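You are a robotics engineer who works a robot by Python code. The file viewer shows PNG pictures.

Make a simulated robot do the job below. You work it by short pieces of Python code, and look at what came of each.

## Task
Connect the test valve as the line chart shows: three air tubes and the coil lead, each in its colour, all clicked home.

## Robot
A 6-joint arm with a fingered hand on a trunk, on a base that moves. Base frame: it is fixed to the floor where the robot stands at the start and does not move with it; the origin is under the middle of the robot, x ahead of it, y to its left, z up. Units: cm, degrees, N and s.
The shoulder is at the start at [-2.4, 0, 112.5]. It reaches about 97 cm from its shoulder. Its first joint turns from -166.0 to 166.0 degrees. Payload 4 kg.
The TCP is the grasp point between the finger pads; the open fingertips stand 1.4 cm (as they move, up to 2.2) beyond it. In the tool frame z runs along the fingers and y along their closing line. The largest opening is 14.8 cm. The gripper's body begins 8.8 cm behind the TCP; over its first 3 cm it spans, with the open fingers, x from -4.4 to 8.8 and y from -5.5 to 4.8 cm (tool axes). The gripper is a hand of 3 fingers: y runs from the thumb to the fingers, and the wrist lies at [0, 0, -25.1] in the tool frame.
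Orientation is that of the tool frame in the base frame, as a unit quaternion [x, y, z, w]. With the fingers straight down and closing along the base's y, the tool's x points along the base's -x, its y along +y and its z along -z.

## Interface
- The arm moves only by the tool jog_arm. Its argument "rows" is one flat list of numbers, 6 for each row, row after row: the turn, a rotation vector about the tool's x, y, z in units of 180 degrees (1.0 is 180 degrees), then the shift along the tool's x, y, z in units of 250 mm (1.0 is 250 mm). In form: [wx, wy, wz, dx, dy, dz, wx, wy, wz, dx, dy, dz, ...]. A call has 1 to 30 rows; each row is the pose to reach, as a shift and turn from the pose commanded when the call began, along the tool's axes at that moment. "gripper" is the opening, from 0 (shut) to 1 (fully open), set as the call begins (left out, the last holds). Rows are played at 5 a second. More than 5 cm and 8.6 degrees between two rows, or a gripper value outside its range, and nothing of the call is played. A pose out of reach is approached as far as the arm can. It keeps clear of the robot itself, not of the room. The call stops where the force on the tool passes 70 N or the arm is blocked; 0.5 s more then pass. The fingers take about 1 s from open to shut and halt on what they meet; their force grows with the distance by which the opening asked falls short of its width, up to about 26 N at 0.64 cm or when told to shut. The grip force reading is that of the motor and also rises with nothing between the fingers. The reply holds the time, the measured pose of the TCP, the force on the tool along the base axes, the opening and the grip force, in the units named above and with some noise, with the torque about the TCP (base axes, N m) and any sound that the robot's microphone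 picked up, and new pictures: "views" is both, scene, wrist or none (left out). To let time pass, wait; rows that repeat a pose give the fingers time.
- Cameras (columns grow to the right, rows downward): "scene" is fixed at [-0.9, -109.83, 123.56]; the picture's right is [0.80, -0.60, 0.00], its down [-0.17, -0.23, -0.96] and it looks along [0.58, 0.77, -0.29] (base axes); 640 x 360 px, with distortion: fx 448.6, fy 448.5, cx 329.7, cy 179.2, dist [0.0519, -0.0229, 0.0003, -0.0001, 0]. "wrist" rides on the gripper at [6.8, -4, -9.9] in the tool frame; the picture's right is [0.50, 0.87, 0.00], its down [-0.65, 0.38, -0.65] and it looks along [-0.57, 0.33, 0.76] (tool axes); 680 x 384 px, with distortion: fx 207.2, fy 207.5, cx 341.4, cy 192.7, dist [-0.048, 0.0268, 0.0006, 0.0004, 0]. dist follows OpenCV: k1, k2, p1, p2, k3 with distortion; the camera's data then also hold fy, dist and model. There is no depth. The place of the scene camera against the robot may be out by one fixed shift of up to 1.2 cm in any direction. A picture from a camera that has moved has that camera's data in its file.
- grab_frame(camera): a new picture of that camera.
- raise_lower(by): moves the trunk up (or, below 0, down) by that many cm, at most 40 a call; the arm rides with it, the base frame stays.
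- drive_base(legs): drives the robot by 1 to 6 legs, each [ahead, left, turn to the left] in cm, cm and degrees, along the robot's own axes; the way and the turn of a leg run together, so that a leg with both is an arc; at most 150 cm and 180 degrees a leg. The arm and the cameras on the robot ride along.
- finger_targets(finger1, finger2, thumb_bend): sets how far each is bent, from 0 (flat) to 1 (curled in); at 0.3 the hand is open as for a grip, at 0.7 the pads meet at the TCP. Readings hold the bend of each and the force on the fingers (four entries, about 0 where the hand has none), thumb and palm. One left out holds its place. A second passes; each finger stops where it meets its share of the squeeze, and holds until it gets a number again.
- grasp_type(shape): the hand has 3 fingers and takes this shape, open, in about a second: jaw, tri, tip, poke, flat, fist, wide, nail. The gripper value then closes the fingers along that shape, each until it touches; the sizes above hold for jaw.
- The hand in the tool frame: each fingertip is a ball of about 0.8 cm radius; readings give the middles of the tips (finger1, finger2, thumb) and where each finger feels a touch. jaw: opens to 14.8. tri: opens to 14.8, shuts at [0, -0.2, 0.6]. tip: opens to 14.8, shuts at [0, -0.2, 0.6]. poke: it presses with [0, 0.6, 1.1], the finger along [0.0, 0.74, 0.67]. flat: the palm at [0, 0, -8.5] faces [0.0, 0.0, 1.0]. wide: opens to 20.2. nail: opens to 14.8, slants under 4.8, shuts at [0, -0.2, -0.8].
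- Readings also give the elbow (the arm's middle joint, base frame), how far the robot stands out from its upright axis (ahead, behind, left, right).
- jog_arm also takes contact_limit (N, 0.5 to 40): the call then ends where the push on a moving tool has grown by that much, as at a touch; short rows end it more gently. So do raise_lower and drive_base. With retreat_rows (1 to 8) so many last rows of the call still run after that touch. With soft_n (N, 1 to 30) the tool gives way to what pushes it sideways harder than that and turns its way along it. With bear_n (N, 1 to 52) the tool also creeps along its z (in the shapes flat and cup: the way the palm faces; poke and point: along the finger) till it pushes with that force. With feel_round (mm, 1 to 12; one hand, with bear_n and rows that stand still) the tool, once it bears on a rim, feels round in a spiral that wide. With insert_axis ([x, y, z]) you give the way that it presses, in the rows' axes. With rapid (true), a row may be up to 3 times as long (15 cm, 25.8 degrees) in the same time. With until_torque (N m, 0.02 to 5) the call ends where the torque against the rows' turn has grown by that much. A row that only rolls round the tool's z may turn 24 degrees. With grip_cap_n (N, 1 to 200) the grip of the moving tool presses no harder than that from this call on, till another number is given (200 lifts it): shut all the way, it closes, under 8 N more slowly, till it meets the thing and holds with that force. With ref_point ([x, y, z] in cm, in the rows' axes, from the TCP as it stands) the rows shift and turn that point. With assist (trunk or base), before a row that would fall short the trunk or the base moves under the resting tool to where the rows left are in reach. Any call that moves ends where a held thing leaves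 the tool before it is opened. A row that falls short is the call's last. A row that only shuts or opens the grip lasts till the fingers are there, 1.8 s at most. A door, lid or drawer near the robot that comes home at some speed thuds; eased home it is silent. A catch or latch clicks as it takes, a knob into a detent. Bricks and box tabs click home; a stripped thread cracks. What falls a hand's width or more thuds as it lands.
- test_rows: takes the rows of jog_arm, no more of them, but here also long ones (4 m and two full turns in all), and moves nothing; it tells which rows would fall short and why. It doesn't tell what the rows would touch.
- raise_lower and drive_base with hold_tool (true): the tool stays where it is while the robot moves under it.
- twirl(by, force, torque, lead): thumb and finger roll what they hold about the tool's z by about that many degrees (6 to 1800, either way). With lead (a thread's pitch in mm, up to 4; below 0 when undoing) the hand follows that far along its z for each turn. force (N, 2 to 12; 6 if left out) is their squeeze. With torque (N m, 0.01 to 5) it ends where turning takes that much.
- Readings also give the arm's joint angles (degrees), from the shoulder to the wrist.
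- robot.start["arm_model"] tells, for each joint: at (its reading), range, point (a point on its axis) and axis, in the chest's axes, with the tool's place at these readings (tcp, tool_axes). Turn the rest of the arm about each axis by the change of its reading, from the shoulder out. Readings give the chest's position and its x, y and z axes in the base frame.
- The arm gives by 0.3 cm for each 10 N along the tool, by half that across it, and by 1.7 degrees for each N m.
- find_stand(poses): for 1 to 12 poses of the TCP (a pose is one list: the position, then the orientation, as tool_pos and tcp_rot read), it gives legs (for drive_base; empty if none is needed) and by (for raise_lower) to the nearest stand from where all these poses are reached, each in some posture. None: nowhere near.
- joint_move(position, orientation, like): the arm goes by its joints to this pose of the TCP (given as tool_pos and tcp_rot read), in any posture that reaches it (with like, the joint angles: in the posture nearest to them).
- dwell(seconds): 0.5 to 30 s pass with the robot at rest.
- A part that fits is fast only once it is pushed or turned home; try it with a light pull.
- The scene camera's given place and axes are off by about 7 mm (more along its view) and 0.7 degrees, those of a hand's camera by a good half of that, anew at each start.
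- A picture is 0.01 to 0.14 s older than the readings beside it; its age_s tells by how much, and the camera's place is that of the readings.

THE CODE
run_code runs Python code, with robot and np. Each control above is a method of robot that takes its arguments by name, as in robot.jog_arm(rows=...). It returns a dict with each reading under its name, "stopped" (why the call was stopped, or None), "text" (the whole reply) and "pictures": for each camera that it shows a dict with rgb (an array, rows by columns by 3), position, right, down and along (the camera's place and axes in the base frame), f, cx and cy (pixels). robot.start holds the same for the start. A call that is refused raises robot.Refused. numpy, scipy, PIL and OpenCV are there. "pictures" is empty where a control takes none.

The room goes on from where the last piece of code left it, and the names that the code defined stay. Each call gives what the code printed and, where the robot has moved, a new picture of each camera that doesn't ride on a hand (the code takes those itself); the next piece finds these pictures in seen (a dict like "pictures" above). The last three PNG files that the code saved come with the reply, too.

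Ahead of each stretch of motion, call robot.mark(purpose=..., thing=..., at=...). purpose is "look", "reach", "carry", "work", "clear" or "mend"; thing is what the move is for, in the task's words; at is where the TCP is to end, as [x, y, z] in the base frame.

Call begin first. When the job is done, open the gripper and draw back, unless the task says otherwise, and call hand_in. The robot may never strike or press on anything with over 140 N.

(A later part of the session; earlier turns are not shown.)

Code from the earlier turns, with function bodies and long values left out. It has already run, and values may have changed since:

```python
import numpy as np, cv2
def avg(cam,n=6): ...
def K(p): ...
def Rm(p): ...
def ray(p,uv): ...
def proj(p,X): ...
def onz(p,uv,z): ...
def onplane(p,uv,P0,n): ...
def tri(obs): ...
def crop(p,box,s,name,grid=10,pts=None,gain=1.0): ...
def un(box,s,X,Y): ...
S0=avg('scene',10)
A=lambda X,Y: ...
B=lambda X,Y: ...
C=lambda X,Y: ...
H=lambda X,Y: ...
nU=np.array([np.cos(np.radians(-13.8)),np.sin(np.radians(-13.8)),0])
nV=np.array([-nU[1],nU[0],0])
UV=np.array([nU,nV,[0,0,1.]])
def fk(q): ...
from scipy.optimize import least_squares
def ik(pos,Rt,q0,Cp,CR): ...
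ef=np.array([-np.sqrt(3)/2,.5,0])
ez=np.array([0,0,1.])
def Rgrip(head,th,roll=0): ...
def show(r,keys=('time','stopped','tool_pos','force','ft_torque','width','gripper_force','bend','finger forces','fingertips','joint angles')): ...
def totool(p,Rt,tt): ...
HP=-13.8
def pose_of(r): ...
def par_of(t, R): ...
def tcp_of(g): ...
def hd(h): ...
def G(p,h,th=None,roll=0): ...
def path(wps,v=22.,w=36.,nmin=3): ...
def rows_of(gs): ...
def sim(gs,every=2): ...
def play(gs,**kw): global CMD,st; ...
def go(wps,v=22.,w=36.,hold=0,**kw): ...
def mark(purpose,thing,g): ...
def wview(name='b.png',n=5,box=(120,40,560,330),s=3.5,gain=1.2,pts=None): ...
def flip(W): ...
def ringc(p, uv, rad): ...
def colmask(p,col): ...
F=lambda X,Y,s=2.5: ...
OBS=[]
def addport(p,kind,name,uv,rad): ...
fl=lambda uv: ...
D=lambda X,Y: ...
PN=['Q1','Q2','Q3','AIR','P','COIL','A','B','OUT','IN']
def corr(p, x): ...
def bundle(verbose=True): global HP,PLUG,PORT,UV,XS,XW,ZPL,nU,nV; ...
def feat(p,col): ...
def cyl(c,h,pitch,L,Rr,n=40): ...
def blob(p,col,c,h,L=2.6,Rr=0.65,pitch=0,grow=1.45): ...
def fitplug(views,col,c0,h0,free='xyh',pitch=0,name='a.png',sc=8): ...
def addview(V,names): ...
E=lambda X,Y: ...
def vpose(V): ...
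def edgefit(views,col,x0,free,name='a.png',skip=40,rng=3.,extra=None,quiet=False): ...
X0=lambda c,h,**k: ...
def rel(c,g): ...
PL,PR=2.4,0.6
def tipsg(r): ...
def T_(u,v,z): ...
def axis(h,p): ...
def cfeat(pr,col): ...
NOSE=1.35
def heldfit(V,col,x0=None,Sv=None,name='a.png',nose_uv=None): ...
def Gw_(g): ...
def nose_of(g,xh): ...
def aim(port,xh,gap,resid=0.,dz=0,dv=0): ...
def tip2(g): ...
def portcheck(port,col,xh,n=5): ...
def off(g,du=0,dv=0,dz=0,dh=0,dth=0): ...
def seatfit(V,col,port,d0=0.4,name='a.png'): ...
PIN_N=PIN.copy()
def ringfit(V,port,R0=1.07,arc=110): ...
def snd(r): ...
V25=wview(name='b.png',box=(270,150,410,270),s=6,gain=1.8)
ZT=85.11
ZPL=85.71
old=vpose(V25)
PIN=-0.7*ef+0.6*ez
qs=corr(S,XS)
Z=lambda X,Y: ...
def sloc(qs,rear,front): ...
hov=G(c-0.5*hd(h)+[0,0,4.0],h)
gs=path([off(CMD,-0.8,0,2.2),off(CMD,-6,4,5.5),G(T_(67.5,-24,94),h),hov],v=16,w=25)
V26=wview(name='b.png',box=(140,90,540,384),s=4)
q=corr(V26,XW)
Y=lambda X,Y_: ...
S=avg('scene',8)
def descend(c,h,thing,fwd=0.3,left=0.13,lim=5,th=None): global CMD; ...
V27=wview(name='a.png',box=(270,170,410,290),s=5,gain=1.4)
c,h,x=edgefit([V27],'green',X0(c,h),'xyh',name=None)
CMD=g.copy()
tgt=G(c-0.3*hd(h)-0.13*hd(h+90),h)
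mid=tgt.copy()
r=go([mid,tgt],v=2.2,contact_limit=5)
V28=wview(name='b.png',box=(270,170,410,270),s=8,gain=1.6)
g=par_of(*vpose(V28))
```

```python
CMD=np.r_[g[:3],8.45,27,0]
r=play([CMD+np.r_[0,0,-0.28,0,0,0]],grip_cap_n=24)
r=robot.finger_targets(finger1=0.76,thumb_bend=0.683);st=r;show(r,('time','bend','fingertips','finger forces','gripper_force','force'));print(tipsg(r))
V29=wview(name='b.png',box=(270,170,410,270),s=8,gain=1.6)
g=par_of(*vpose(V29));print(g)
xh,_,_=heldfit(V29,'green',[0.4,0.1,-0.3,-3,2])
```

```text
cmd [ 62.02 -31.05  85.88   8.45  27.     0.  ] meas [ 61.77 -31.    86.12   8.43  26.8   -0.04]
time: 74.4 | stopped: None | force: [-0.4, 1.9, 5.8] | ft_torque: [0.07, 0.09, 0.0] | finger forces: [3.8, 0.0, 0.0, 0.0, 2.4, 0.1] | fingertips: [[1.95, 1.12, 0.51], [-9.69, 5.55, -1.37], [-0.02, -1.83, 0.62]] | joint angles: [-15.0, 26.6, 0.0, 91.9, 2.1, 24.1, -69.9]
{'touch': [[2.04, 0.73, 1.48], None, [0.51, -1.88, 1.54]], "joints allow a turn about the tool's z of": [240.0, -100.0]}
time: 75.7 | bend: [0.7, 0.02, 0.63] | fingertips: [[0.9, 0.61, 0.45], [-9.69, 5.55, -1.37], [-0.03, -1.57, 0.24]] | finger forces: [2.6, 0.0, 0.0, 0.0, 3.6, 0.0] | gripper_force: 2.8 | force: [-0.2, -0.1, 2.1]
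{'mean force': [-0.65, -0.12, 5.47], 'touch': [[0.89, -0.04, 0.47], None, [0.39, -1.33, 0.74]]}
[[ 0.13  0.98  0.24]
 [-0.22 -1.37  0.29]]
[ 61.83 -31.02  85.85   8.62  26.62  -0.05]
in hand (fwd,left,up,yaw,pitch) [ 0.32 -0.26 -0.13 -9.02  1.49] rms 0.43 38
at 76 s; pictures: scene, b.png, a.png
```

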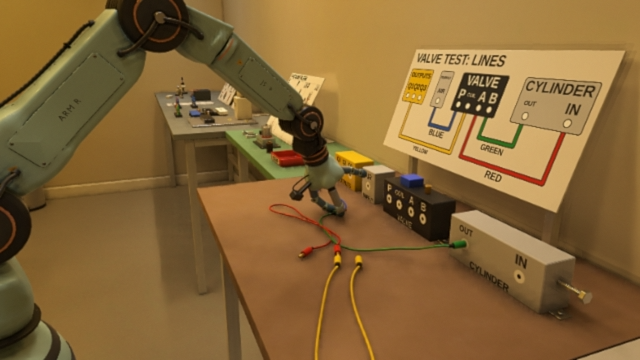

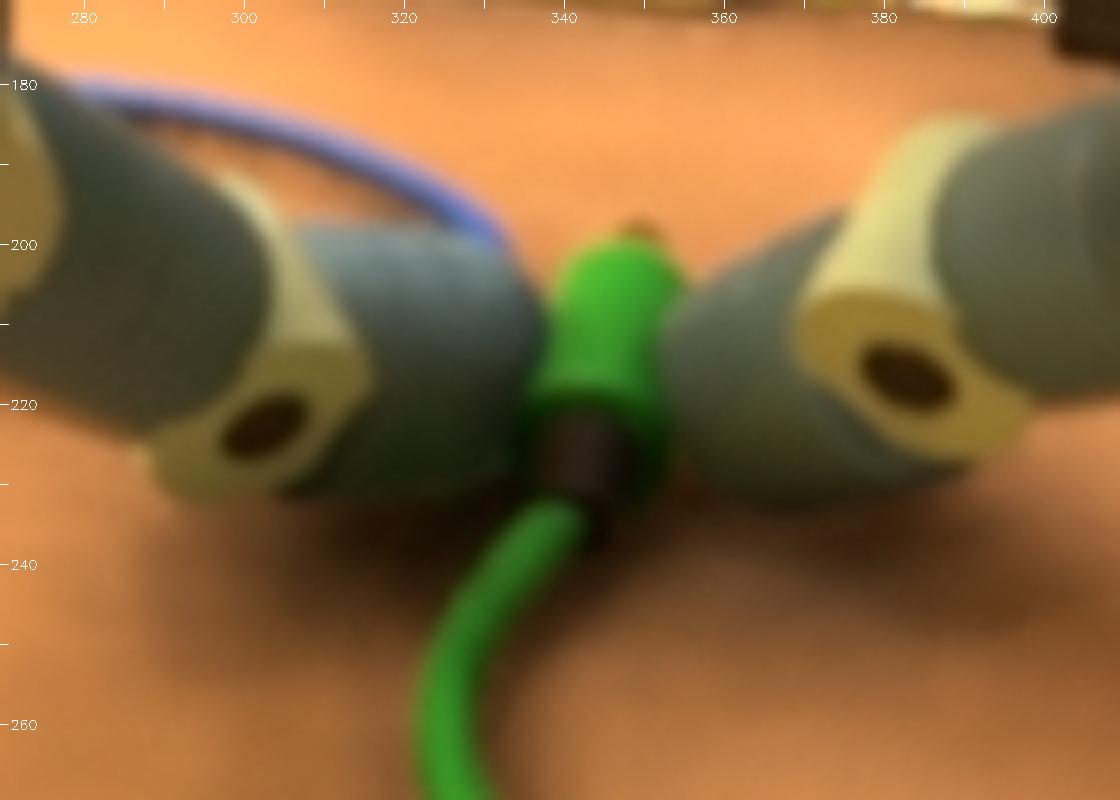

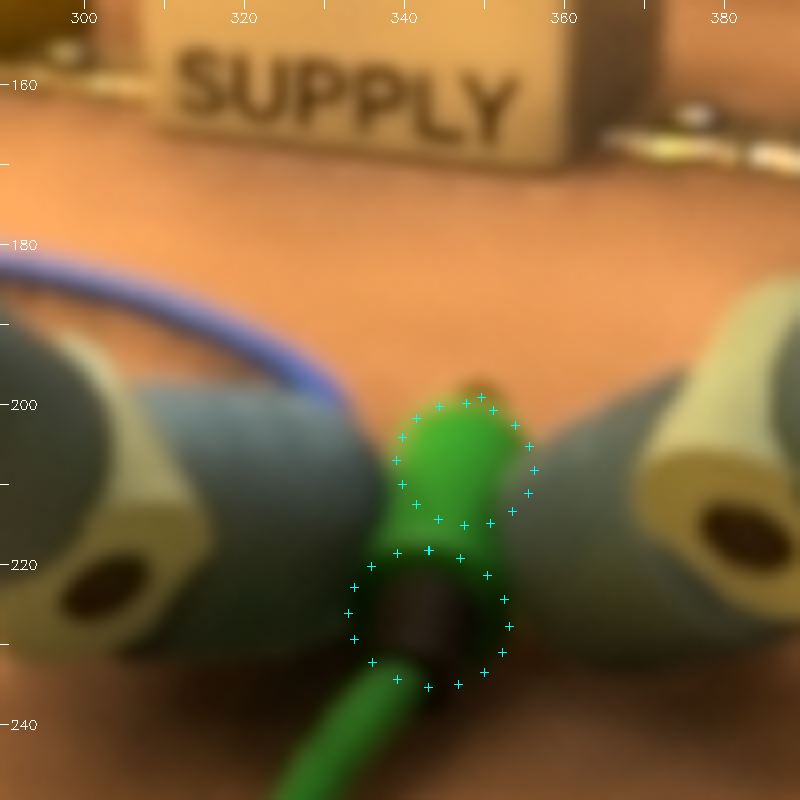

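```python
r=robot.dwell(seconds=0.8);st=r;show(r,('time','bend','fingertips','finger forces','gripper_force','force'));print(tipsg(r))
V30=wview(name='b.png',box=(270,170,410,270),s=8,gain=1.6)
g=par_of(*vpose(V30));print(g)
xh,_,_=heldfit(V30,'green',xh,name=None)
```

```text
time: 76.5 | bend: [0.7, 0.02, 0.65] | fingertips: [[0.9, 0.61, 0.45], [-9.69, 5.55, -1.37], [0.01, -1.52, 0.53]] | finger forces: [3.5, 0.1, 0.0, 0.0, 8.0, 0.1] | gripper_force: 5.8 | force: [-1.8, -1.4, 4.8]
{'mean force': [-1.27, -0.58, 4.51], 'touch': [[0.78, 0.03, 0.6], None, [0.4, -1.38, 1.16]]}
[[ 0.13  0.98  0.24]
 [-0.09 -1.31  0.03]]
[ 61.74 -30.96  85.97   8.47  26.7   -0.17]
in hand (fwd,left,up,yaw,pitch) [ 0.26 -0.14 -0.19 -4.93  0.81] rms 0.32 41
at 76 s; pictures: scene, b.png
```

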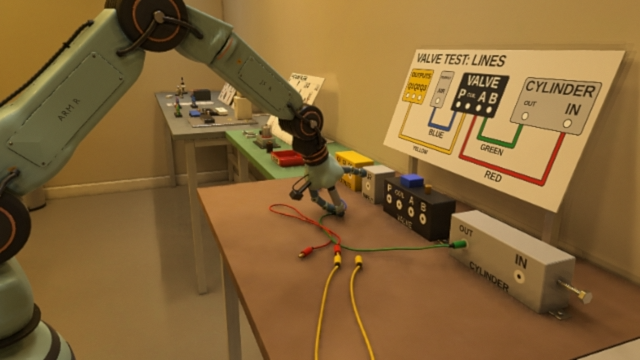

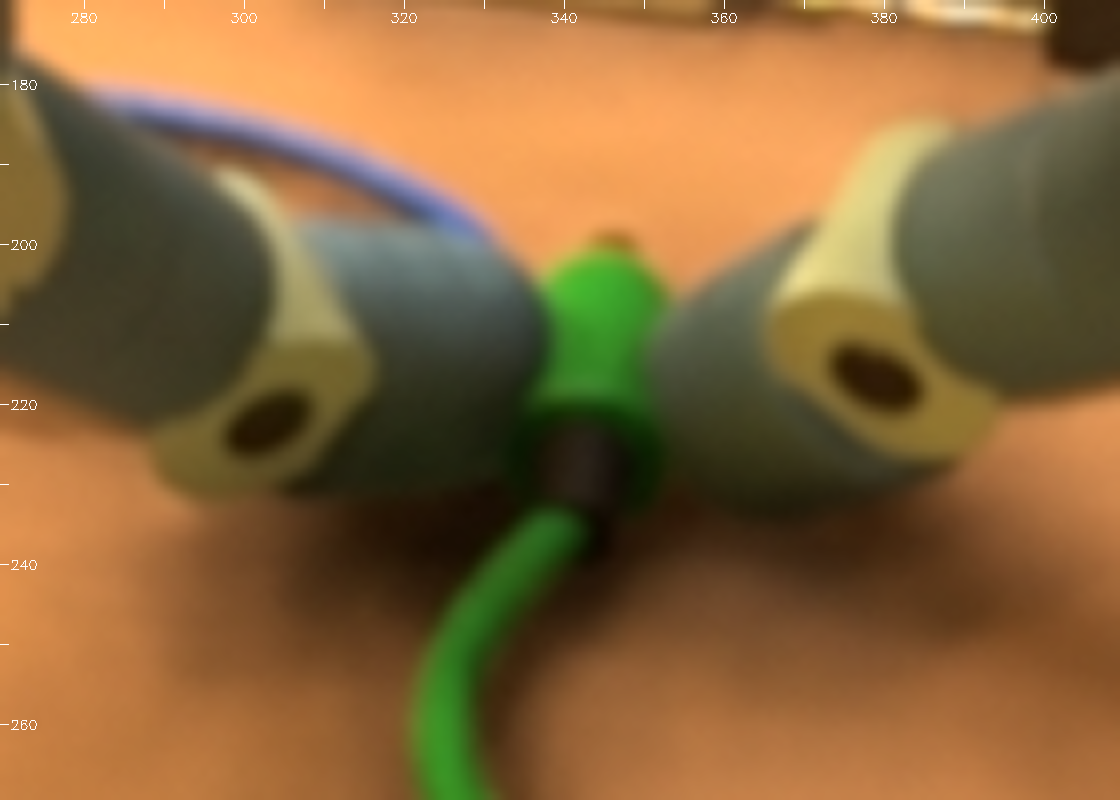

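```python
g0=CMD.copy()
gs=[g0+np.r_[0,0,d,0,0,0] for d in (0.1,0.2,0.35,0.55,0.85,1.25,1.7,2.1,2.3)]
mark('carry','green air tube',gs[-1])
r=play(gs);print(tipsg(r),r.get('touch'),r['bend'])
V31=wview(name='b.png',box=(270,160,410,270),s=8,gain=1.6)
xh,_,_=heldfit(V31,'green',xh,name=None)
```

```text
cmd [ 62.02 -31.05  88.18   8.45  27.     0.  ] meas [ 62.01 -30.98  88.09   8.57  26.84   0.04]
time: 78.6 | stopped: None | force: [0.1, -0.7, 0.1] | ft_torque: [-0.03, 0.03, 0.02] | finger forces: [3.8, 0.1, 0.1, 0.0, 4.0, 0.1] | fingertips: [[0.75, 0.7, 0.28], [-9.69, 5.55, -1.37], [-0.06, -1.38, 0.69]] | joint angles: [-15.1, 25.1, 0.0, 90.5, 1.6, 26.9, -69.3]
{'touch': [[0.69, 0.23, 1.04], None, [0.22, -0.94, 0.92]], "joints allow a turn about the tool's z of": [240.0, -100.0]}
[[ 0.21  0.98  0.47]
 [ 0.1  -1.23 -0.05]] [[0.69, 0.23, 1.04], None, [0.22, -0.94, 0.92]] [0.7, 0.02, 0.68]
in hand (fwd,left,up,yaw,pitch) [ 0.12 -0.04 -0.12 -6.73  1.67] rms 0.44 37
at 79 s; pictures: scene, b.png
```

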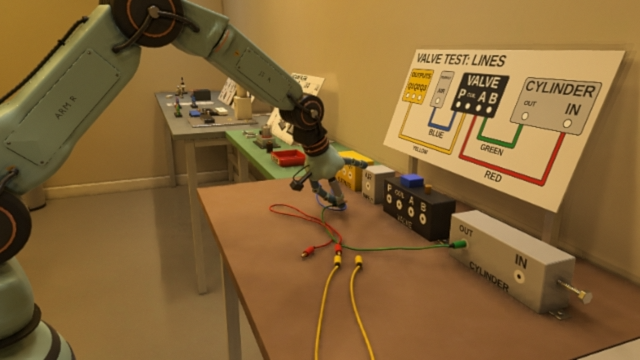

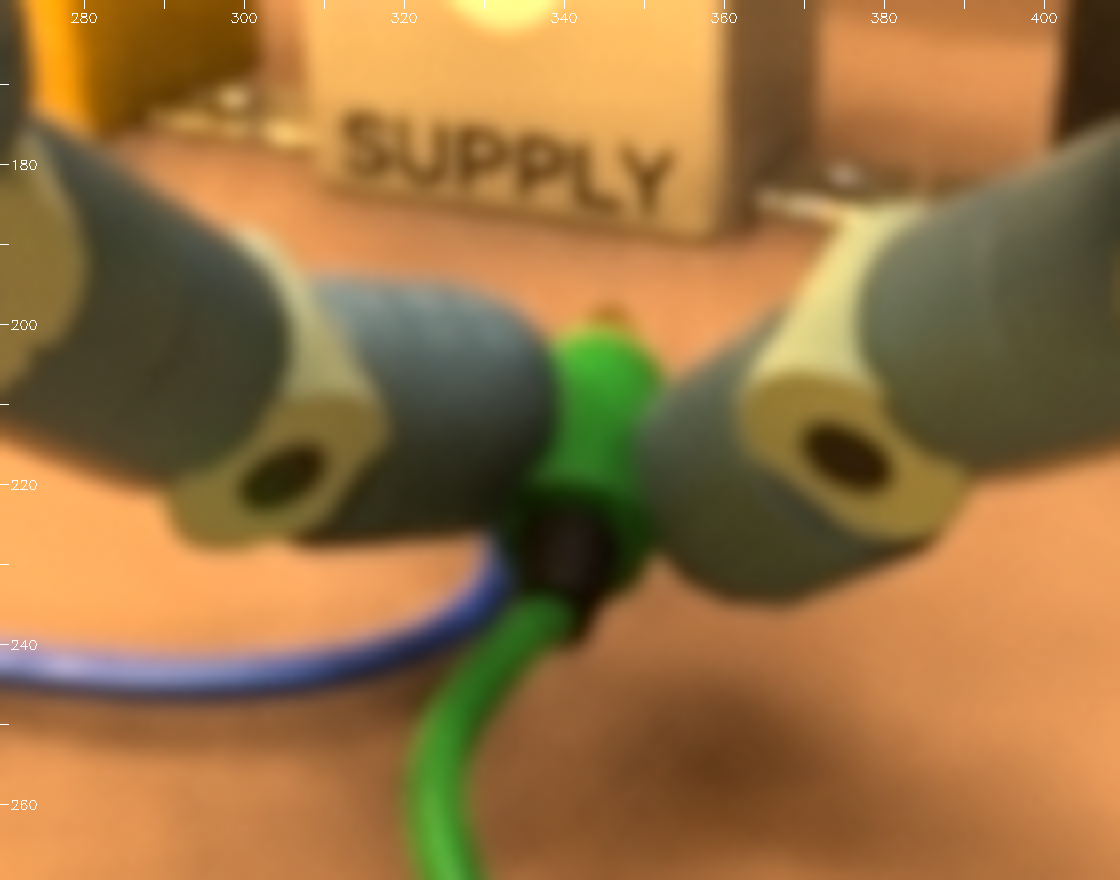

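```python
for k in PN:
    if k!='OUT': PORT[k]=PORT[k]+np.array([0,0,0.07])
pre=aim('B',xh,1.0,resid=1.5,dz=0.1);print(pre)
mark('carry','green air tube',pre)
gs=path([G(T_(68.8,-19,90.8),2),G(T_(71,-29,91),-6),off(pre,-1.0,0.3,0.6),pre],v=11,w=16);sim(gs,4)
r=play(gs+[gs[-1]]);print(tipsg(r))
def portcheck(port,col,xh,arc=90,scene=True):
    V=wview(name='b.png');xh,c,a=heldfit(V,col,xh,name=None);nose=c+a*(PL/2+NOSE);q=corr(V,XW)
    P=ringfit(V,port,arc=arc);err=UV@(nose-P)
    print('pose',par_of(*vpose(V)),'nose-port (u,v,z)',err,'plug yaw,pitch',round(np.degrees(np.arctan2(a[1],a[0]))-HP,1),round(np.degrees(np.arcsin(a[2])),1))
    ph=np.linspace(0,2*np.pi,13)[:-1];ring=P+1.07*(np.outer(np.cos(ph),nV)+np.outer(np.sin(ph),[0,0,1]))
    Pc,_=cyl(c,np.degrees(np.arctan2(a[1],a[0])),np.degrees(np.arcsin(a[2])),PL,PR,8)
    crop(V,(285,155,400,255),7,'b.png',gain=1.3,pts=proj(q,np.vstack([ring,P,nose,Pc])))
    S=None
    if scene:
        S=avg('scene',8);qs=corr(S,XS);m=proj(qs,PORT[port]).astype(int)
        crop(S,(m[0]-30,m[1]-16,m[0]+12,m[1]+16),18,'a.png',gain=1.4,pts=proj(qs,[P,nose,c+a*PL/2]))
    return V,S,xh,err,P
V32,S32,xh,err,Pp=portcheck('B','green',xh)
```

```text
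[ 64.57 -51.51  89.43  -7.78  26.83   0.  ]
0 [ 62.  -31.2  88.3   8.3  27.    0. ] [-15.  25.   0.  91.   2.  27. -69.] 0.0
4 [ 61.8 -37.3  90.9   0.4  27.    0. ] [-10.  23.   0.  90.   0.  30. -65.] 0.0
8 [ 61.5 -45.9  91.   -6.   27.    0. ] [ -2.  24.   0.  88.   5.  31. -69.] 0.0
12 [ 64.5 -51.5  89.5  -7.8  26.8   0. ] [  3.  31.   0.  77.   8.  35. -74.] 0.0
13 [ 64.6 -51.5  89.4  -7.8  26.8   0. ] [  3.  31.   0.  77.   8.  35. -74.] 0.0
cmd [ 64.57 -51.51  89.43  -7.78  26.83   0.  ] meas [ 64.22 -51.48  89.24  -7.65  26.87  -0.  ]
time: 82.5 | stopped: None | force: [0.6, -0.2, -0.2] | ft_torque: [-0.01, -0.01, 0.02] | finger forces: [3.5, 0.0, 0.0, 0.0, 3.2, 0.1] | fingertips: [[0.49, 0.73, 0.3], [-9.69, 5.55, -1.37], [-0.06, -1.38, 0.69]] | joint angles: [2.9, 30.6, 0.0, 77.8, 7.9, 34.3, -74.1]
{'touch': [[0.53, 0.21, 1.27], None, [0.19, -0.87, 0.93]], "joints allow a turn about the tool's z of": [240.0, -100.0]}
[[ 0.43  0.88  0.56]
 [ 0.1  -1.23 -0.05]]
in hand (fwd,left,up,yaw,pitch) [  0.34  -0.17  -0.34 -15.82   7.94] rms 0.71 37
B ring at [-33.62  89.31] was [-33.71  89.27] rms 0.007 23
pose [ 64.3  -51.51  89.26  -7.71  26.71  -0.06] nose-port (u,v,z) [-1.09 -0.67 -0.04] plug yaw,pitch -9.0 7.7
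at 83 s; pictures: scene, b.png, a.png
```

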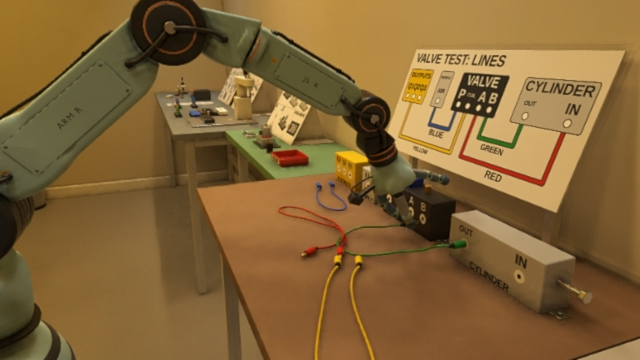

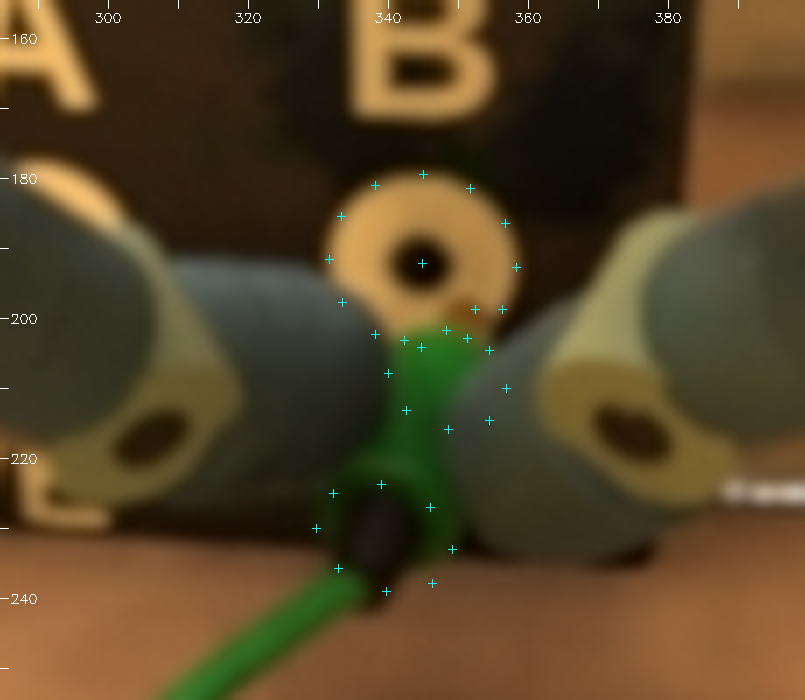

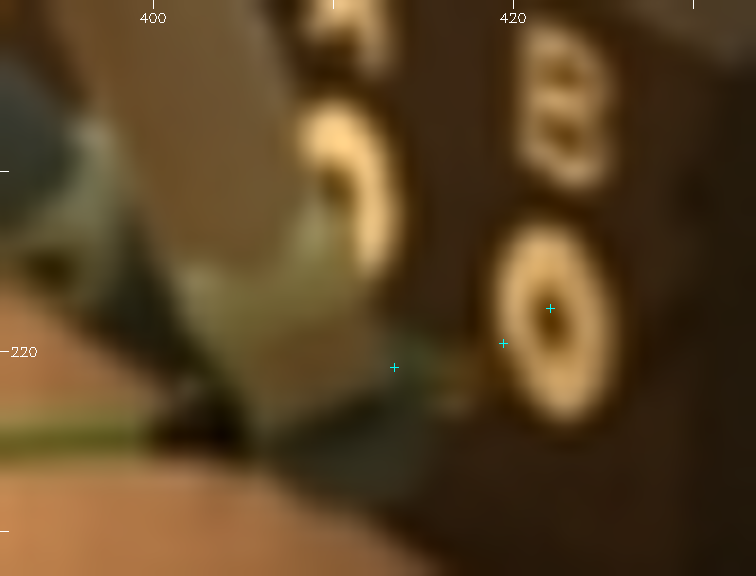

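```python
crop(V32,(315,185,370,250),16,'b.png',gain=2.2)
def manfit(V,pts,Sv=None,snose=None,port=None,Pp=None,x0=(0.2,0,-0.15,-8,3),fw=(0.2,0.25)):
    # pts: top of the rear rim, top of the front rim, top of the nose tip (wrist picture)
    q=corr(V,XW);g=par_of(*vpose(V));Gw=Gw_(g)
    def res(x):
        c=g[:3]+Gw@x[:3];a=Gw@axis(x[3],x[4]);l=np.cross([0,0,1.],a);l/=np.linalg.norm(l);w=np.cross(a,l)
        out=list((proj(q,c-a*1.2+w*PR)-pts[0])/0.6)+list((proj(q,c+a*1.2+w*PR)-pts[1])/0.6)
        if pts[2] is not None: out+=list((proj(q,c+a*(1.2+NOSE-0.2)+w*0.27)-pts[2])/0.6)
        out+=[(x[0]-fw[0])/fw[1]]
        if snose is not None:
            qs=corr(S0,XS);o=[o for o in OBS if o[1]=='s' and o[2]==port][0][3]-proj(qs,Pp)
            out+=list((proj(qs,c+a*(1.2+NOSE))+o-snose)/0.6)
        return np.array(out)
    s_=least_squares(res,x0);x=s_.x;n,a=nose_of(g,x);print('in hand',x,'res',s_.fun.round(1),'nose-port',UV@(n-Pp));return x,UV@(n-Pp)
xh,err=manfit(V32,[np.array([339.3,220.3]),np.array([347,200.6]),np.array([350.6,197.4])],S32,np.array([418.0,221.2]),'B',Pp)
```

```text
in hand [  0.09  -0.13  -0.1  -13.57   2.68] res [-0.2 -0.2  0.6  0.4 -0.4  0.4 -0.4  0.8 -1.8] nose-port [-1.3  -0.56 -0.03]
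at 83 s; pictures: b.png
```

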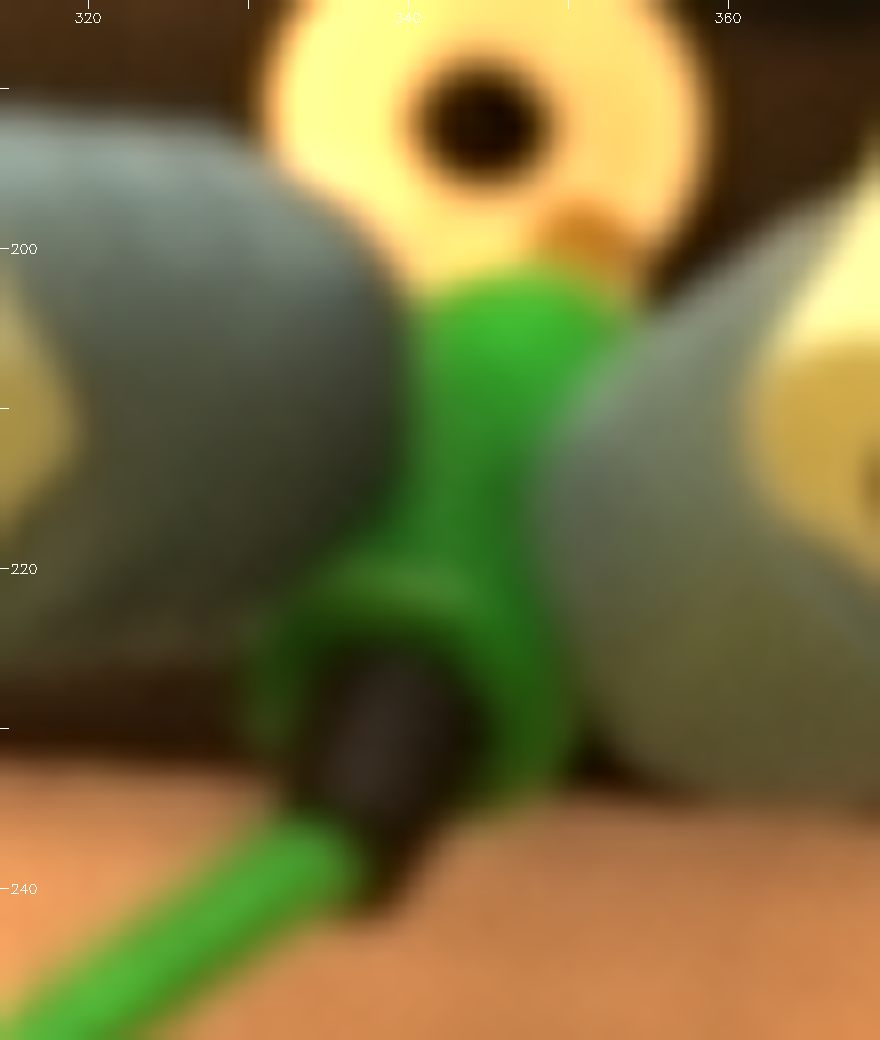

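```python
PORT['B']=Pp.copy()
CMD=par_of(*vpose(V32))
pre=aim('B',xh,0.35,resid=2.5,dz=0.07);pre=pre.copy()
# leave 1.5 degrees of the yaw
g_=pre.copy();g_[3]-=1.5;g_[:3]+=nose_of(pre,xh)[0]-nose_of(g_,xh)[0];pre=g_
mark('work','green air tube',pre)
r=go([pre],v=3,w=10);print(tipsg(r))
V33=wview(name='a.png');Pp=ringfit(V33,'B',arc=80)
crop(V33,(315,180,370,250),14,'b.png',gain=2.0)
print(par_of(*vpose(V33)),UV@(nose_of(par_of(*vpose(V33)),xh)[0]-Pp))
```

```text
cmd [ 65.28 -51.43  89.36  -2.44  26.82   0.  ] meas [ 65.13 -51.53  89.44  -2.64  26.88   0.37]
time: 84.4 | stopped: stopped in row 6: the held thing left the tool; the commanded pose is now the measured one | force: [-0.2, -0.3, -0.3] | ft_torque: [0.02, 0.02, -0.01] | finger forces: [0.0, 0.0, 0.1, 0.0, 0.0, 0.1] | fingertips: [[0.27, 0.25, 0.06], [-9.69, 5.55, -1.37], [-0.02, -1.03, 0.61]] | joint angles: [3.6, 32.4, 0.0, 74.2, 12.3, 36.7, -82.3]
{"joints allow a turn about the tool's z of": [250.0, -90.0], 'stopped in row 6': 'the held thing left the tool; the commanded pose is now the measured one'}
[[ 0.28  0.35  0.75]
 [ 0.18 -0.9   0.08]]
B ring at [-33.67  89.33] was [-33.62  89.31] rms 0.081 21
[ 65.35 -51.48  89.4   -2.89  26.92   0.24] [-0.27  0.01  0.08]
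at 84 s; pictures: scene, a.png, b.png
```

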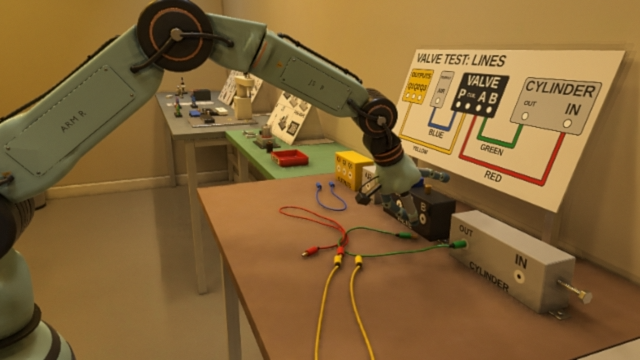

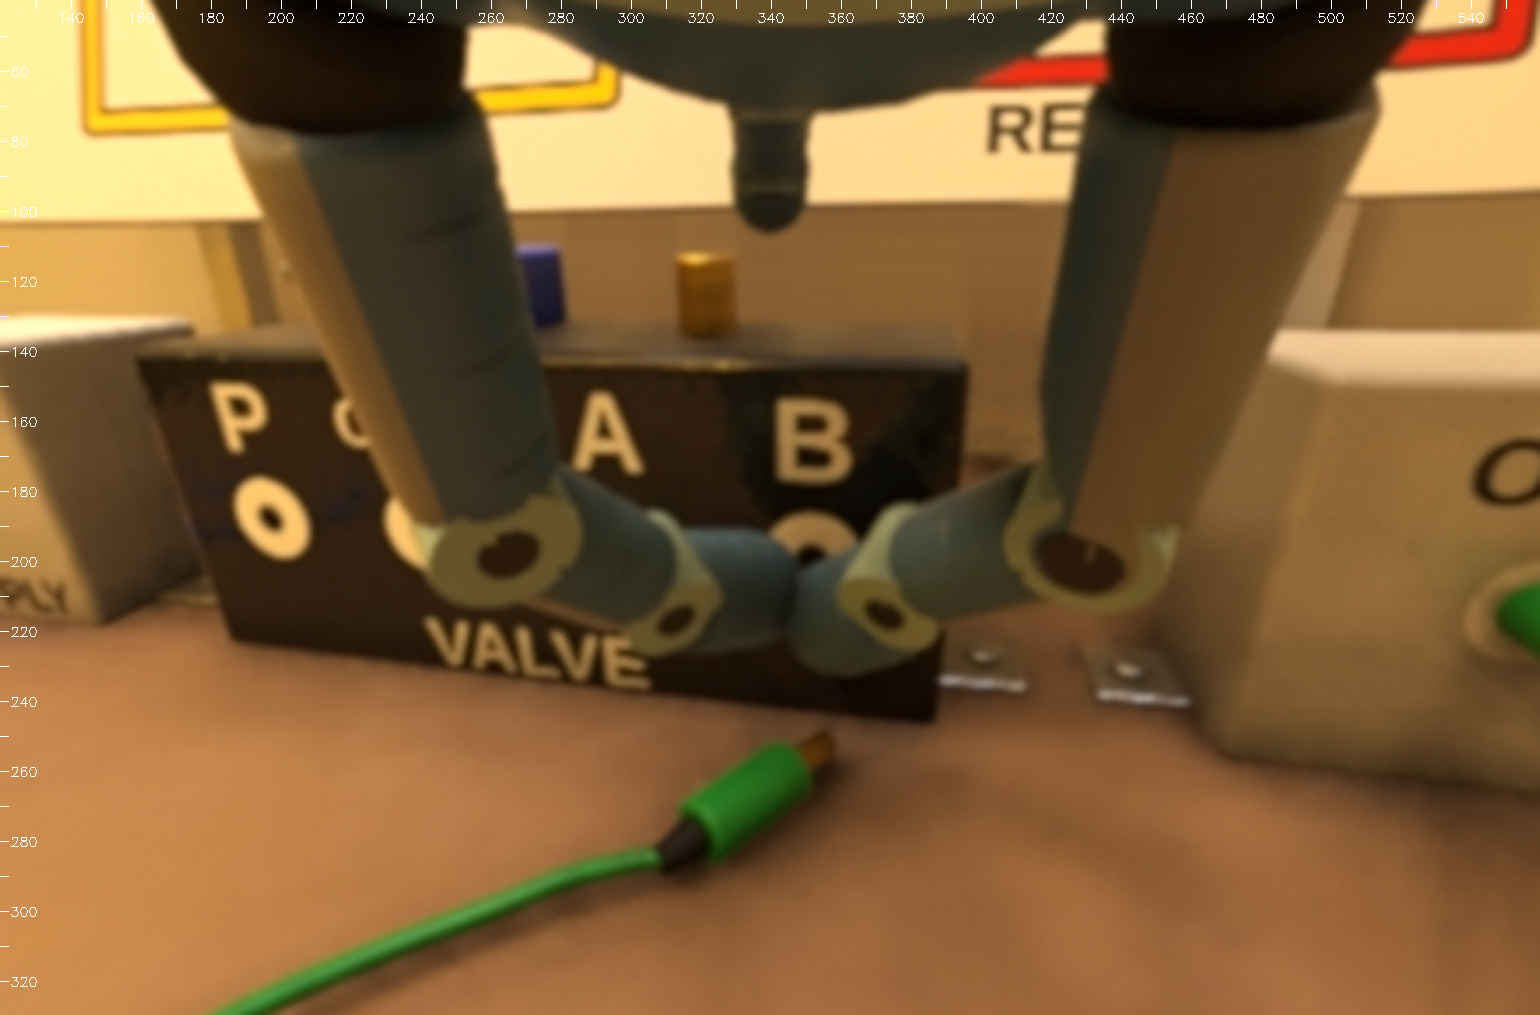

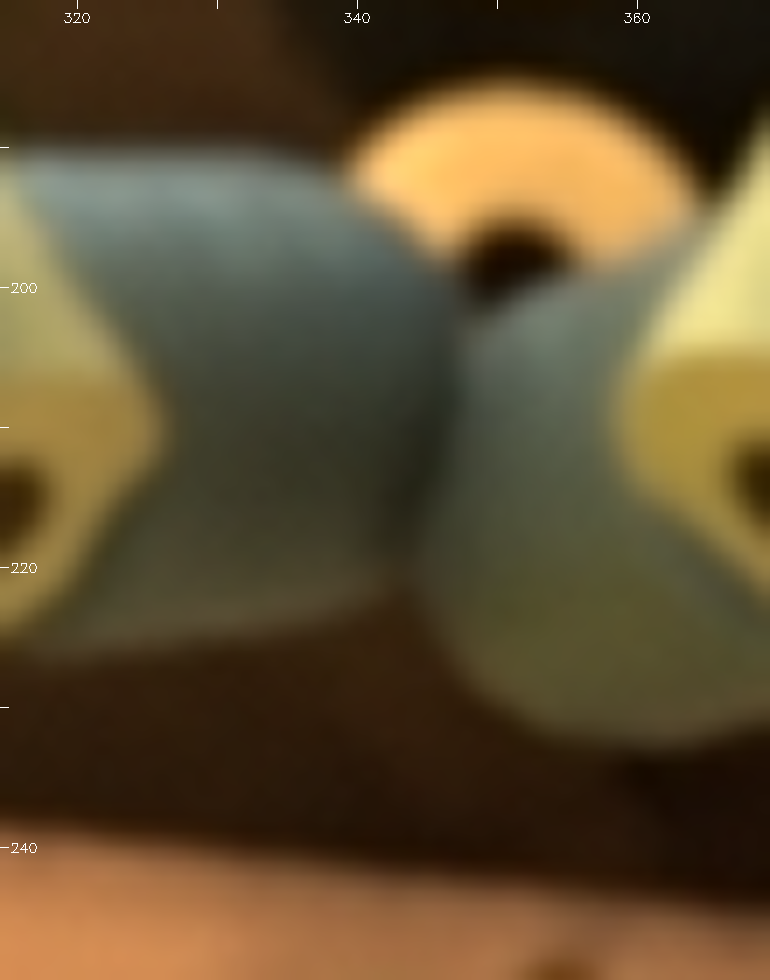

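```python
q=corr(V33,XW);E=lambda X,Y:un((120,40),3.5,X,Y)
a_,b_=onz(q,E(703,835),ZPL),onz(q,E(790,768),ZPL)
c,h,x=edgefit([V33],'green',X0((a_+b_)/2,np.degrees(np.arctan2(*(b_-a_)[1::-1]))),'xyh');print(UV@c,h-HP)
print('valve right end',UV@onplane(q,E(965,368),PORT['B'],nU),UV@onplane(q,E(935,720),PORT['B'],nU),'cyl left',UV@onplane(q,E(1225,757),PORT['B'],nU))
def finger_pts(g,post='nail',r_side=2.0,third='open'):
    # link centres (base, pip, dip, tip) of the three fingers, in bench axes
    t,R=tcp_of(g);out={}
    P={'nail':lambda r:[(3.6,-8.5),(4.95+r*.5,-4.3),(r+2.09,-1.65),(r,-0.8)],'std':lambda r:[(3.6,-8.5),(3.95+r*.5,-3.8),(r+1.5,-0.74),(r,0.6)],
       'open':lambda r:[(3.6,-8.5),(7.5,-5.1),(9.9,-2.8),(11.2,-1.37)]}
    for k,az,pp in [('f1',30,post),('th',-90,post),('f2',150,third)]:
        out[k]=np.array([UV@(t+R@(hd(az)*r_+[0,0,z])) for r_,z in P[pp](r_side)])
    return out
PINs=PIN.copy();PIN=PIN_N
for th_,dh in [(32,0),(35,0),(35,-8),(38,0)]:
    g_=G(c-0.2*hd(h),h+dh,th_);g_[2]=86.0;print(th_,dh,finger_pts(g_)['f2'].round(1).tolist(),finger_pts(g_)['f1'].round(1).tolist())
PIN=PINs
```

```text
green {'p': 0.0, 'L': 2.4, 'R': 0.6, 'x': 64.98, 'y': -50.82, 'z': 85.71, 'h': -47.4} rms 0.23 49
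[ 75.65 -32.92  85.71] -32.88929615267511
valve right end [ 79.09 -36.49  93.48] [ 79.09 -36.58  85.52] cyl left [ 79.09 -42.76  85.37]
32 0 [[75.1, -32.6, 94.8], [79.4, -35.4, 94.0], [82.1, -37.1, 93.3], [83.7, -38.1, 92.8]] [[73.0, -27.5, 91.9], [75.1, -26.4, 87.8], [76.1, -29.0, 86.0], [76.2, -31.2, 85.8]]
35 0 [[74.7, -32.3, 94.8], [79.0, -35.1, 94.2], [81.8, -36.9, 93.7], [83.4, -37.9, 93.3]] [[72.7, -27.3, 91.7], [75.0, -26.4, 87.6], [76.1, -29.0, 85.9], [76.2, -31.2, 85.8]]
35 -8 [[74.8, -32.2, 94.8], [78.7, -35.6, 94.2], [81.2, -37.7, 93.7], [82.6, -39.0, 93.3]] [[73.5, -27.0, 91.7], [75.9, -26.4, 87.6], [76.6, -29.1, 85.9], [76.4, -31.3, 85.8]]
38 0 [[74.3, -32.1, 94.7], [78.7, -34.9, 94.4], [81.5, -36.7, 94.1], [83.1, -37.7, 93.8]] [[72.5, -27.1, 91.4], [75.0, -26.3, 87.4], [76.1, -29.0, 85.8], [76.2, -31.2, 85.8]]
at 84 s; pictures: a.png
```

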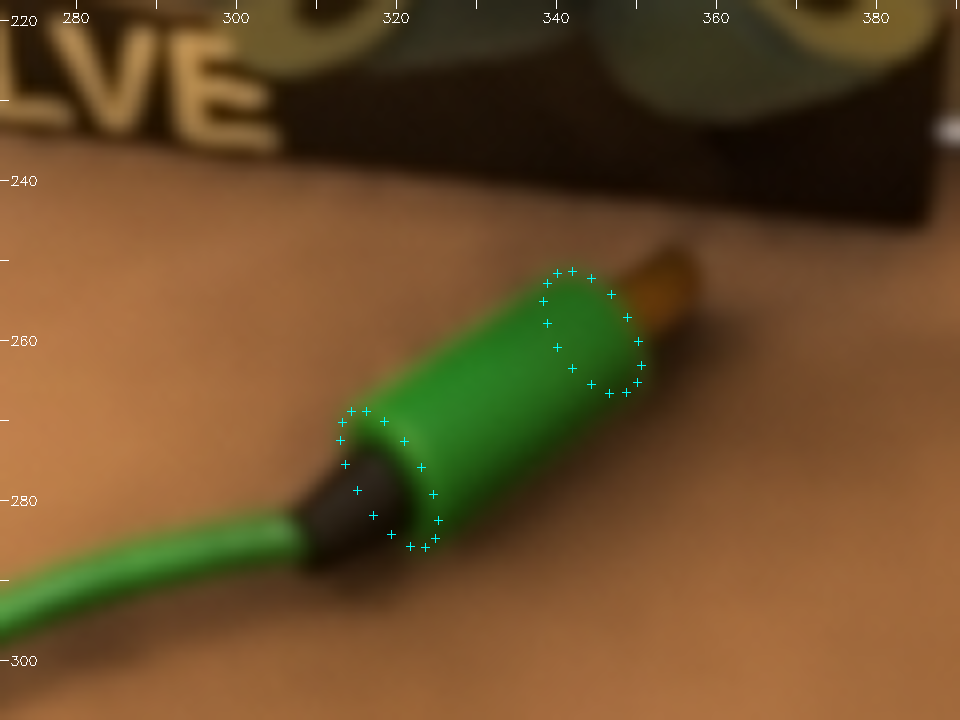

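```python
g2c,g2h=c.copy(),h
CMD=par_of(*vpose(V33));CMD[5]=0
back=G(T_(70,-30.5,91.5),-25,31)
mark('mend','green air tube',back)
r=go([back],v=10,w=25)
r=robot.finger_targets(finger1=0.86,thumb_bend=0.95);st=r;show(r,('time','bend','fingertips'))
V=wview(name='b.png',box=(200,110,480,280),s=4,gain=1.5)
```

```text
cmd [ 60.13 -47.07  91.5  -25.    31.     0.  ] meas [ 60.12 -46.92  91.46 -24.7   30.78   0.09]
time: 86.4 | stopped: None | force: [-0.1, -0.4, 0.8] | ft_torque: [-0.02, 0.0, 0.02] | finger forces: [0.1, 0.1, 0.0, 0.0, 0.1, 0.0] | fingertips: [[0.27, 0.25, 0.06], [-9.69, 5.55, -1.37], [-0.02, -1.03, 0.61]] | joint angles: [-4.8, 20.5, 0.0, 93.4, -19.9, 26.4, -28.7]
{"joints allow a turn about the tool's z of": [200.0, -140.0]}
time: 87.7 | bend: [0.79, 0.02, 0.79] | fingertips: [[-1.04, 1.01, -1.17], [-9.69, 5.55, -1.37], [0.02, 0.57, -0.58]]
{'mean force': [-0.04, 0.1, -0.08]}
at 88 s; pictures: scene, b.png
```

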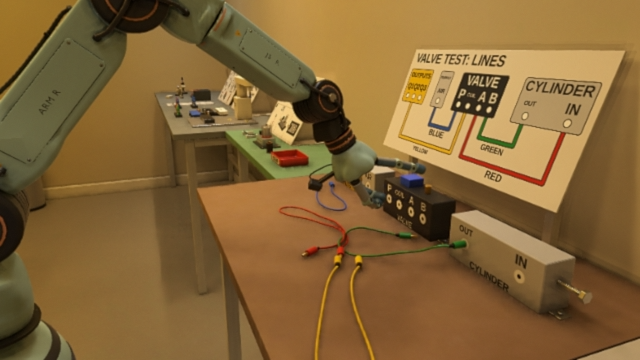

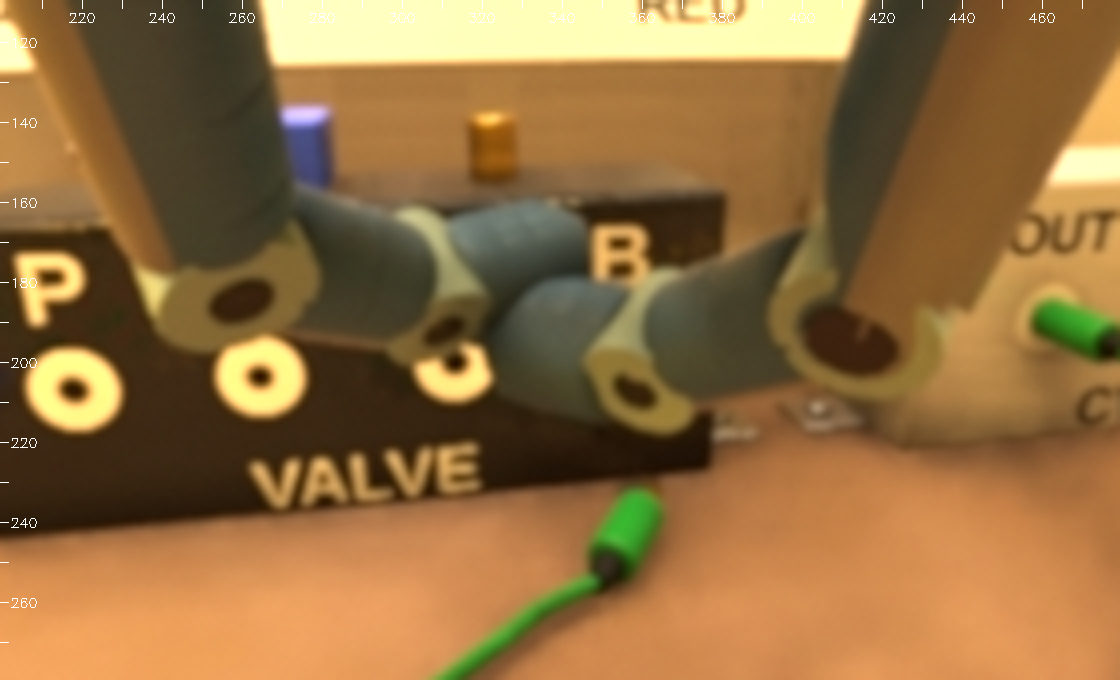

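```python
old=tcp_of(CMD);PIN=PIN_N;CMD=par_of(*old);TH=35.5
hh=g2h-3
w1=G(T_(70.5,-29.8,92.0),hh)
mark('mend','green air tube',G(g2c,hh))
r=go([w1],v=10,w=22,gripper=2.3/14.8,grip_cap_n=10);print(r['shape'],r['bend'])
r=robot.finger_targets(finger2=0.0);st=r;show(r,('time','bend','fingertips'))
V34=wview(name='b.png',box=(200,110,480,330),s=4,gain=1.5)
```

```text
cmd [ 60.78 -46.51  92.   -50.4   35.5    0.  ] meas [ 60.56 -46.55  92.19 -50.24  35.35   0.16]
time: 90.2 | stopped: None | force: [0.8, 0.6, -0.3] | ft_torque: [0.01, 0.01, 0.03] | finger forces: [0.0, 0.0, 0.1, 0.0, 0.0, 0.1] | fingertips: [[1.39, 0.77, -0.93], [-1.68, 0.95, -0.96], [0.01, -1.83, -0.84]] | joint angles: [-11.3, 25.6, 0.0, 87.7, -46.0, 39.5, 19.5]
{"joints allow a turn about the tool's z of": [150.0, -190.0]}
nail [0.71, 0.7, 0.58]
time: 91.5 | bend: [0.7, 0.54, 0.58] | fingertips: [[1.59, 0.91, -0.83], [-3.46, 2.02, -0.01], [0.07, -1.88, -0.82]]
{'mean force': [-0.06, 0.11, 0.12]}
at 91 s; pictures: scene, b.png
```

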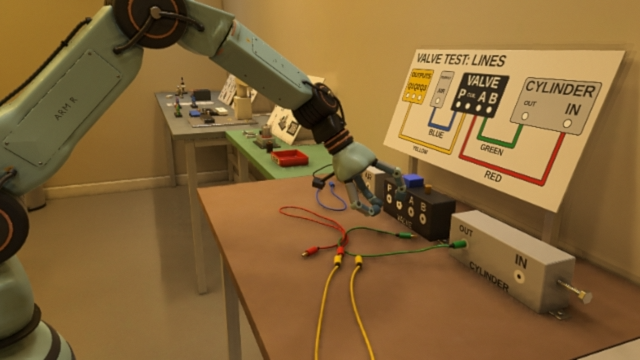

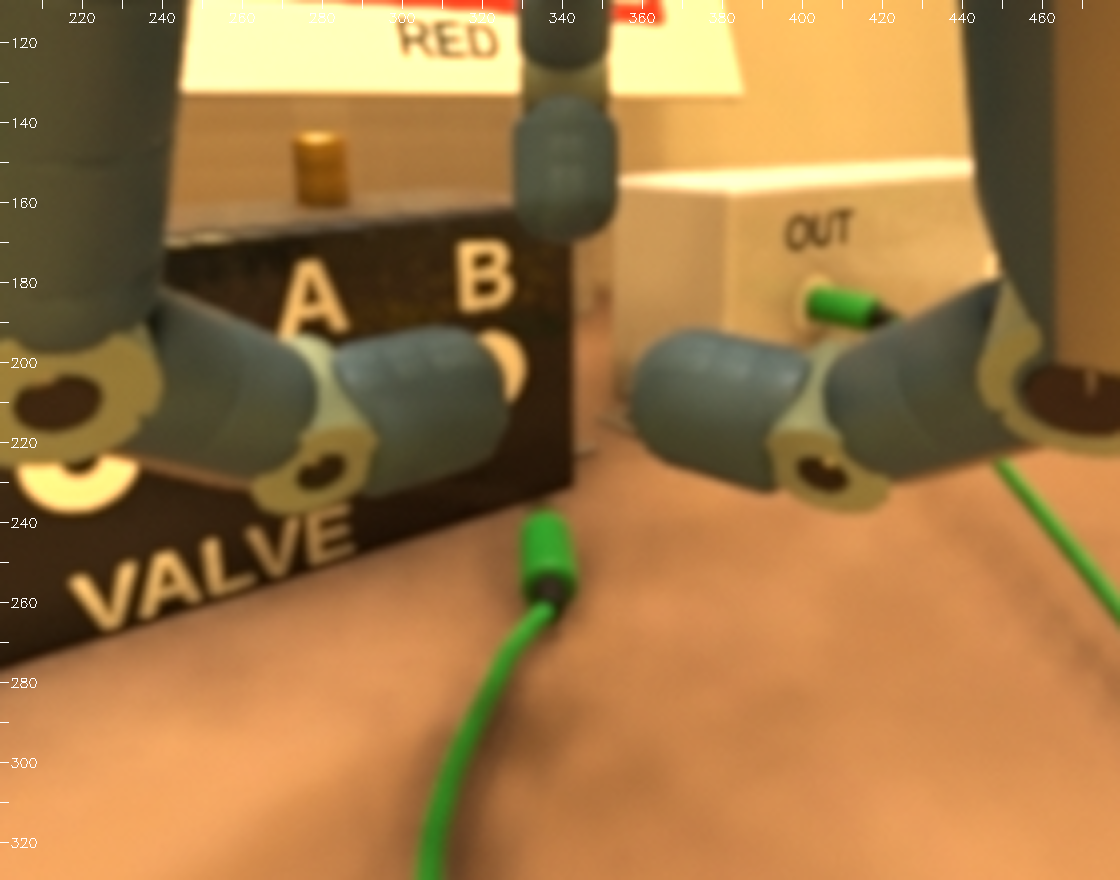

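```python
tgt=G(g2c-0.2*hd(g2h),hh);tgt[2]=85.7
w2=tgt.copy();w2[:3]+=-2.2*hd(hh);w2[2]=91.0
r=go([w2],v=4,grip_cap_n=200);print(r['bend'])
if r['bend'][1]>0.05:
    r=robot.finger_targets(finger2=0.0);st=r;show(r,('time','bend','fingertips'))
```

```text
cmd [ 63.45 -48.98  91.   -50.4   35.5    0.  ] meas [ 63.44 -49.01  91.03 -50.24  35.35   0.16]
time: 93.8 | stopped: None | force: [-0.4, -0.1, -0.2] | ft_torque: [-0.05, 0.0, -0.01] | finger forces: [0.0, 0.0, 0.1, 0.1, 0.1, 0.0] | fingertips: [[1.67, 1.05, -0.9], [-9.55, 5.48, -1.15], [0.07, -1.88, -0.82]] | joint angles: [-8.9, 30.4, 0.0, 80.5, -43.0, 39.6, 14.4]
{"joints allow a turn about the tool's z of": [150.0, -180.0]}
[0.7, 0.05, 0.54]
at 94 s; pictures: scene
```

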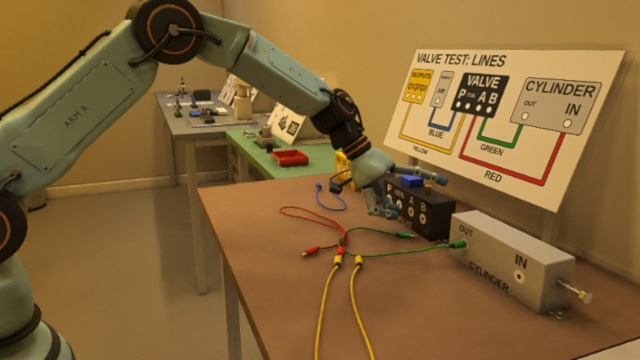

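```python
up=tgt.copy();up[2]=87.8
r=go([up],v=5)
V35=wview(name='a.png',box=(240,80,440,290),s=4,gain=1.4)
c,h,x=edgefit([V35],'green',X0(g2c,g2h),'xyh',name=None);g=par_of(*vpose(V35));print(g,rel(c,g),r['bend'],UV@(vpose(V35)[0]+vpose(V35)[1]@np.array(r['fingertips'][1])))
CMD=g.copy();tgt=G(c-0.2*hd(h),hh);tgt[2]=85.7
mid=tgt.copy();mid[2]=87.0
r=go([mid,tgt],v=2.2,contact_limit=4);print(r.get('touch'),tipsg(r))
V36=wview(name='b.png',box=(250,150,430,270),s=7,gain=1.7)
g=par_of(*vpose(V36));print(g,rel(c,g))
```

```text
cmd [ 64.85 -50.68  87.8  -50.4   35.5    0.  ] meas [ 64.83 -50.82  87.79 -50.24  35.35   0.16]
time: 95.6 | stopped: None | force: [0.1, 0.9, 0.0] | ft_torque: [0.01, -0.03, -0.02] | finger forces: [0.0, 0.0, 0.0, 0.1, 0.0, 0.1] | fingertips: [[1.67, 1.05, -0.9], [-9.6, 5.62, -1.33], [0.07, -1.88, -0.82]] | joint angles: [-7.1, 35.1, 0.0, 77.3, -43.4, 37.3, 14.1]
{"joints allow a turn about the tool's z of": [160.0, -180.0]}
green {'p': 0.0, 'L': 2.4, 'R': 0.6, 'x': 64.98, 'y': -51.05, 'z': 85.71, 'h': -47.66} rms 0.64 50
[ 64.83 -50.8   87.96 -50.3   35.15   0.13] [ 0.29 -0.04 -2.25] [0.7, 0.03, 0.54] [ 83.11 -38.37  95.21]
cmd [ 64.85 -50.9   85.7  -50.4   35.5    0.  ] meas [ 64.68 -50.79  86.11 -50.23  35.46   0.18]
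time: 97.7 | stopped: stopped in row 8: the force on the tool changed by as much as was asked; the commanded pose now lies on the row's line, as far along as the tool got | force: [0.4, -0.1, 1.4] | ft_torque: [-0.02, 0.0, -0.01] | finger forces: [0.2, 1.4, 0.0, 0.0, 0.0, 0.0] | fingertips: [[1.66, 1.06, -0.83], [-9.69, 5.65, -1.32], [0.07, -1.88, -0.82]] | joint angles: [-7.1, 36.3, 0.0, 78.2, -45.4, 35.7, 16.6]
{'touch': [None, [-7.82, 4.69, -3.02], None], "joints allow a turn about the tool's z of": [150.0, -190.0], 'stopped in row 8': "the force on the tool changed by as much as was asked; the commanded pose now lies on the row's line, as far along as the tool got"}
[None, [-7.82, 4.69, -3.02], None] [[-0.19  1.75 -0.1 ]
 [-0.26 -1.59 -0.16]]
[ 64.8  -50.83  86.09 -50.24  35.29   0.11] [ 0.29 -0.   -0.38]
at 98 s; pictures: scene, a.png, b.png
```

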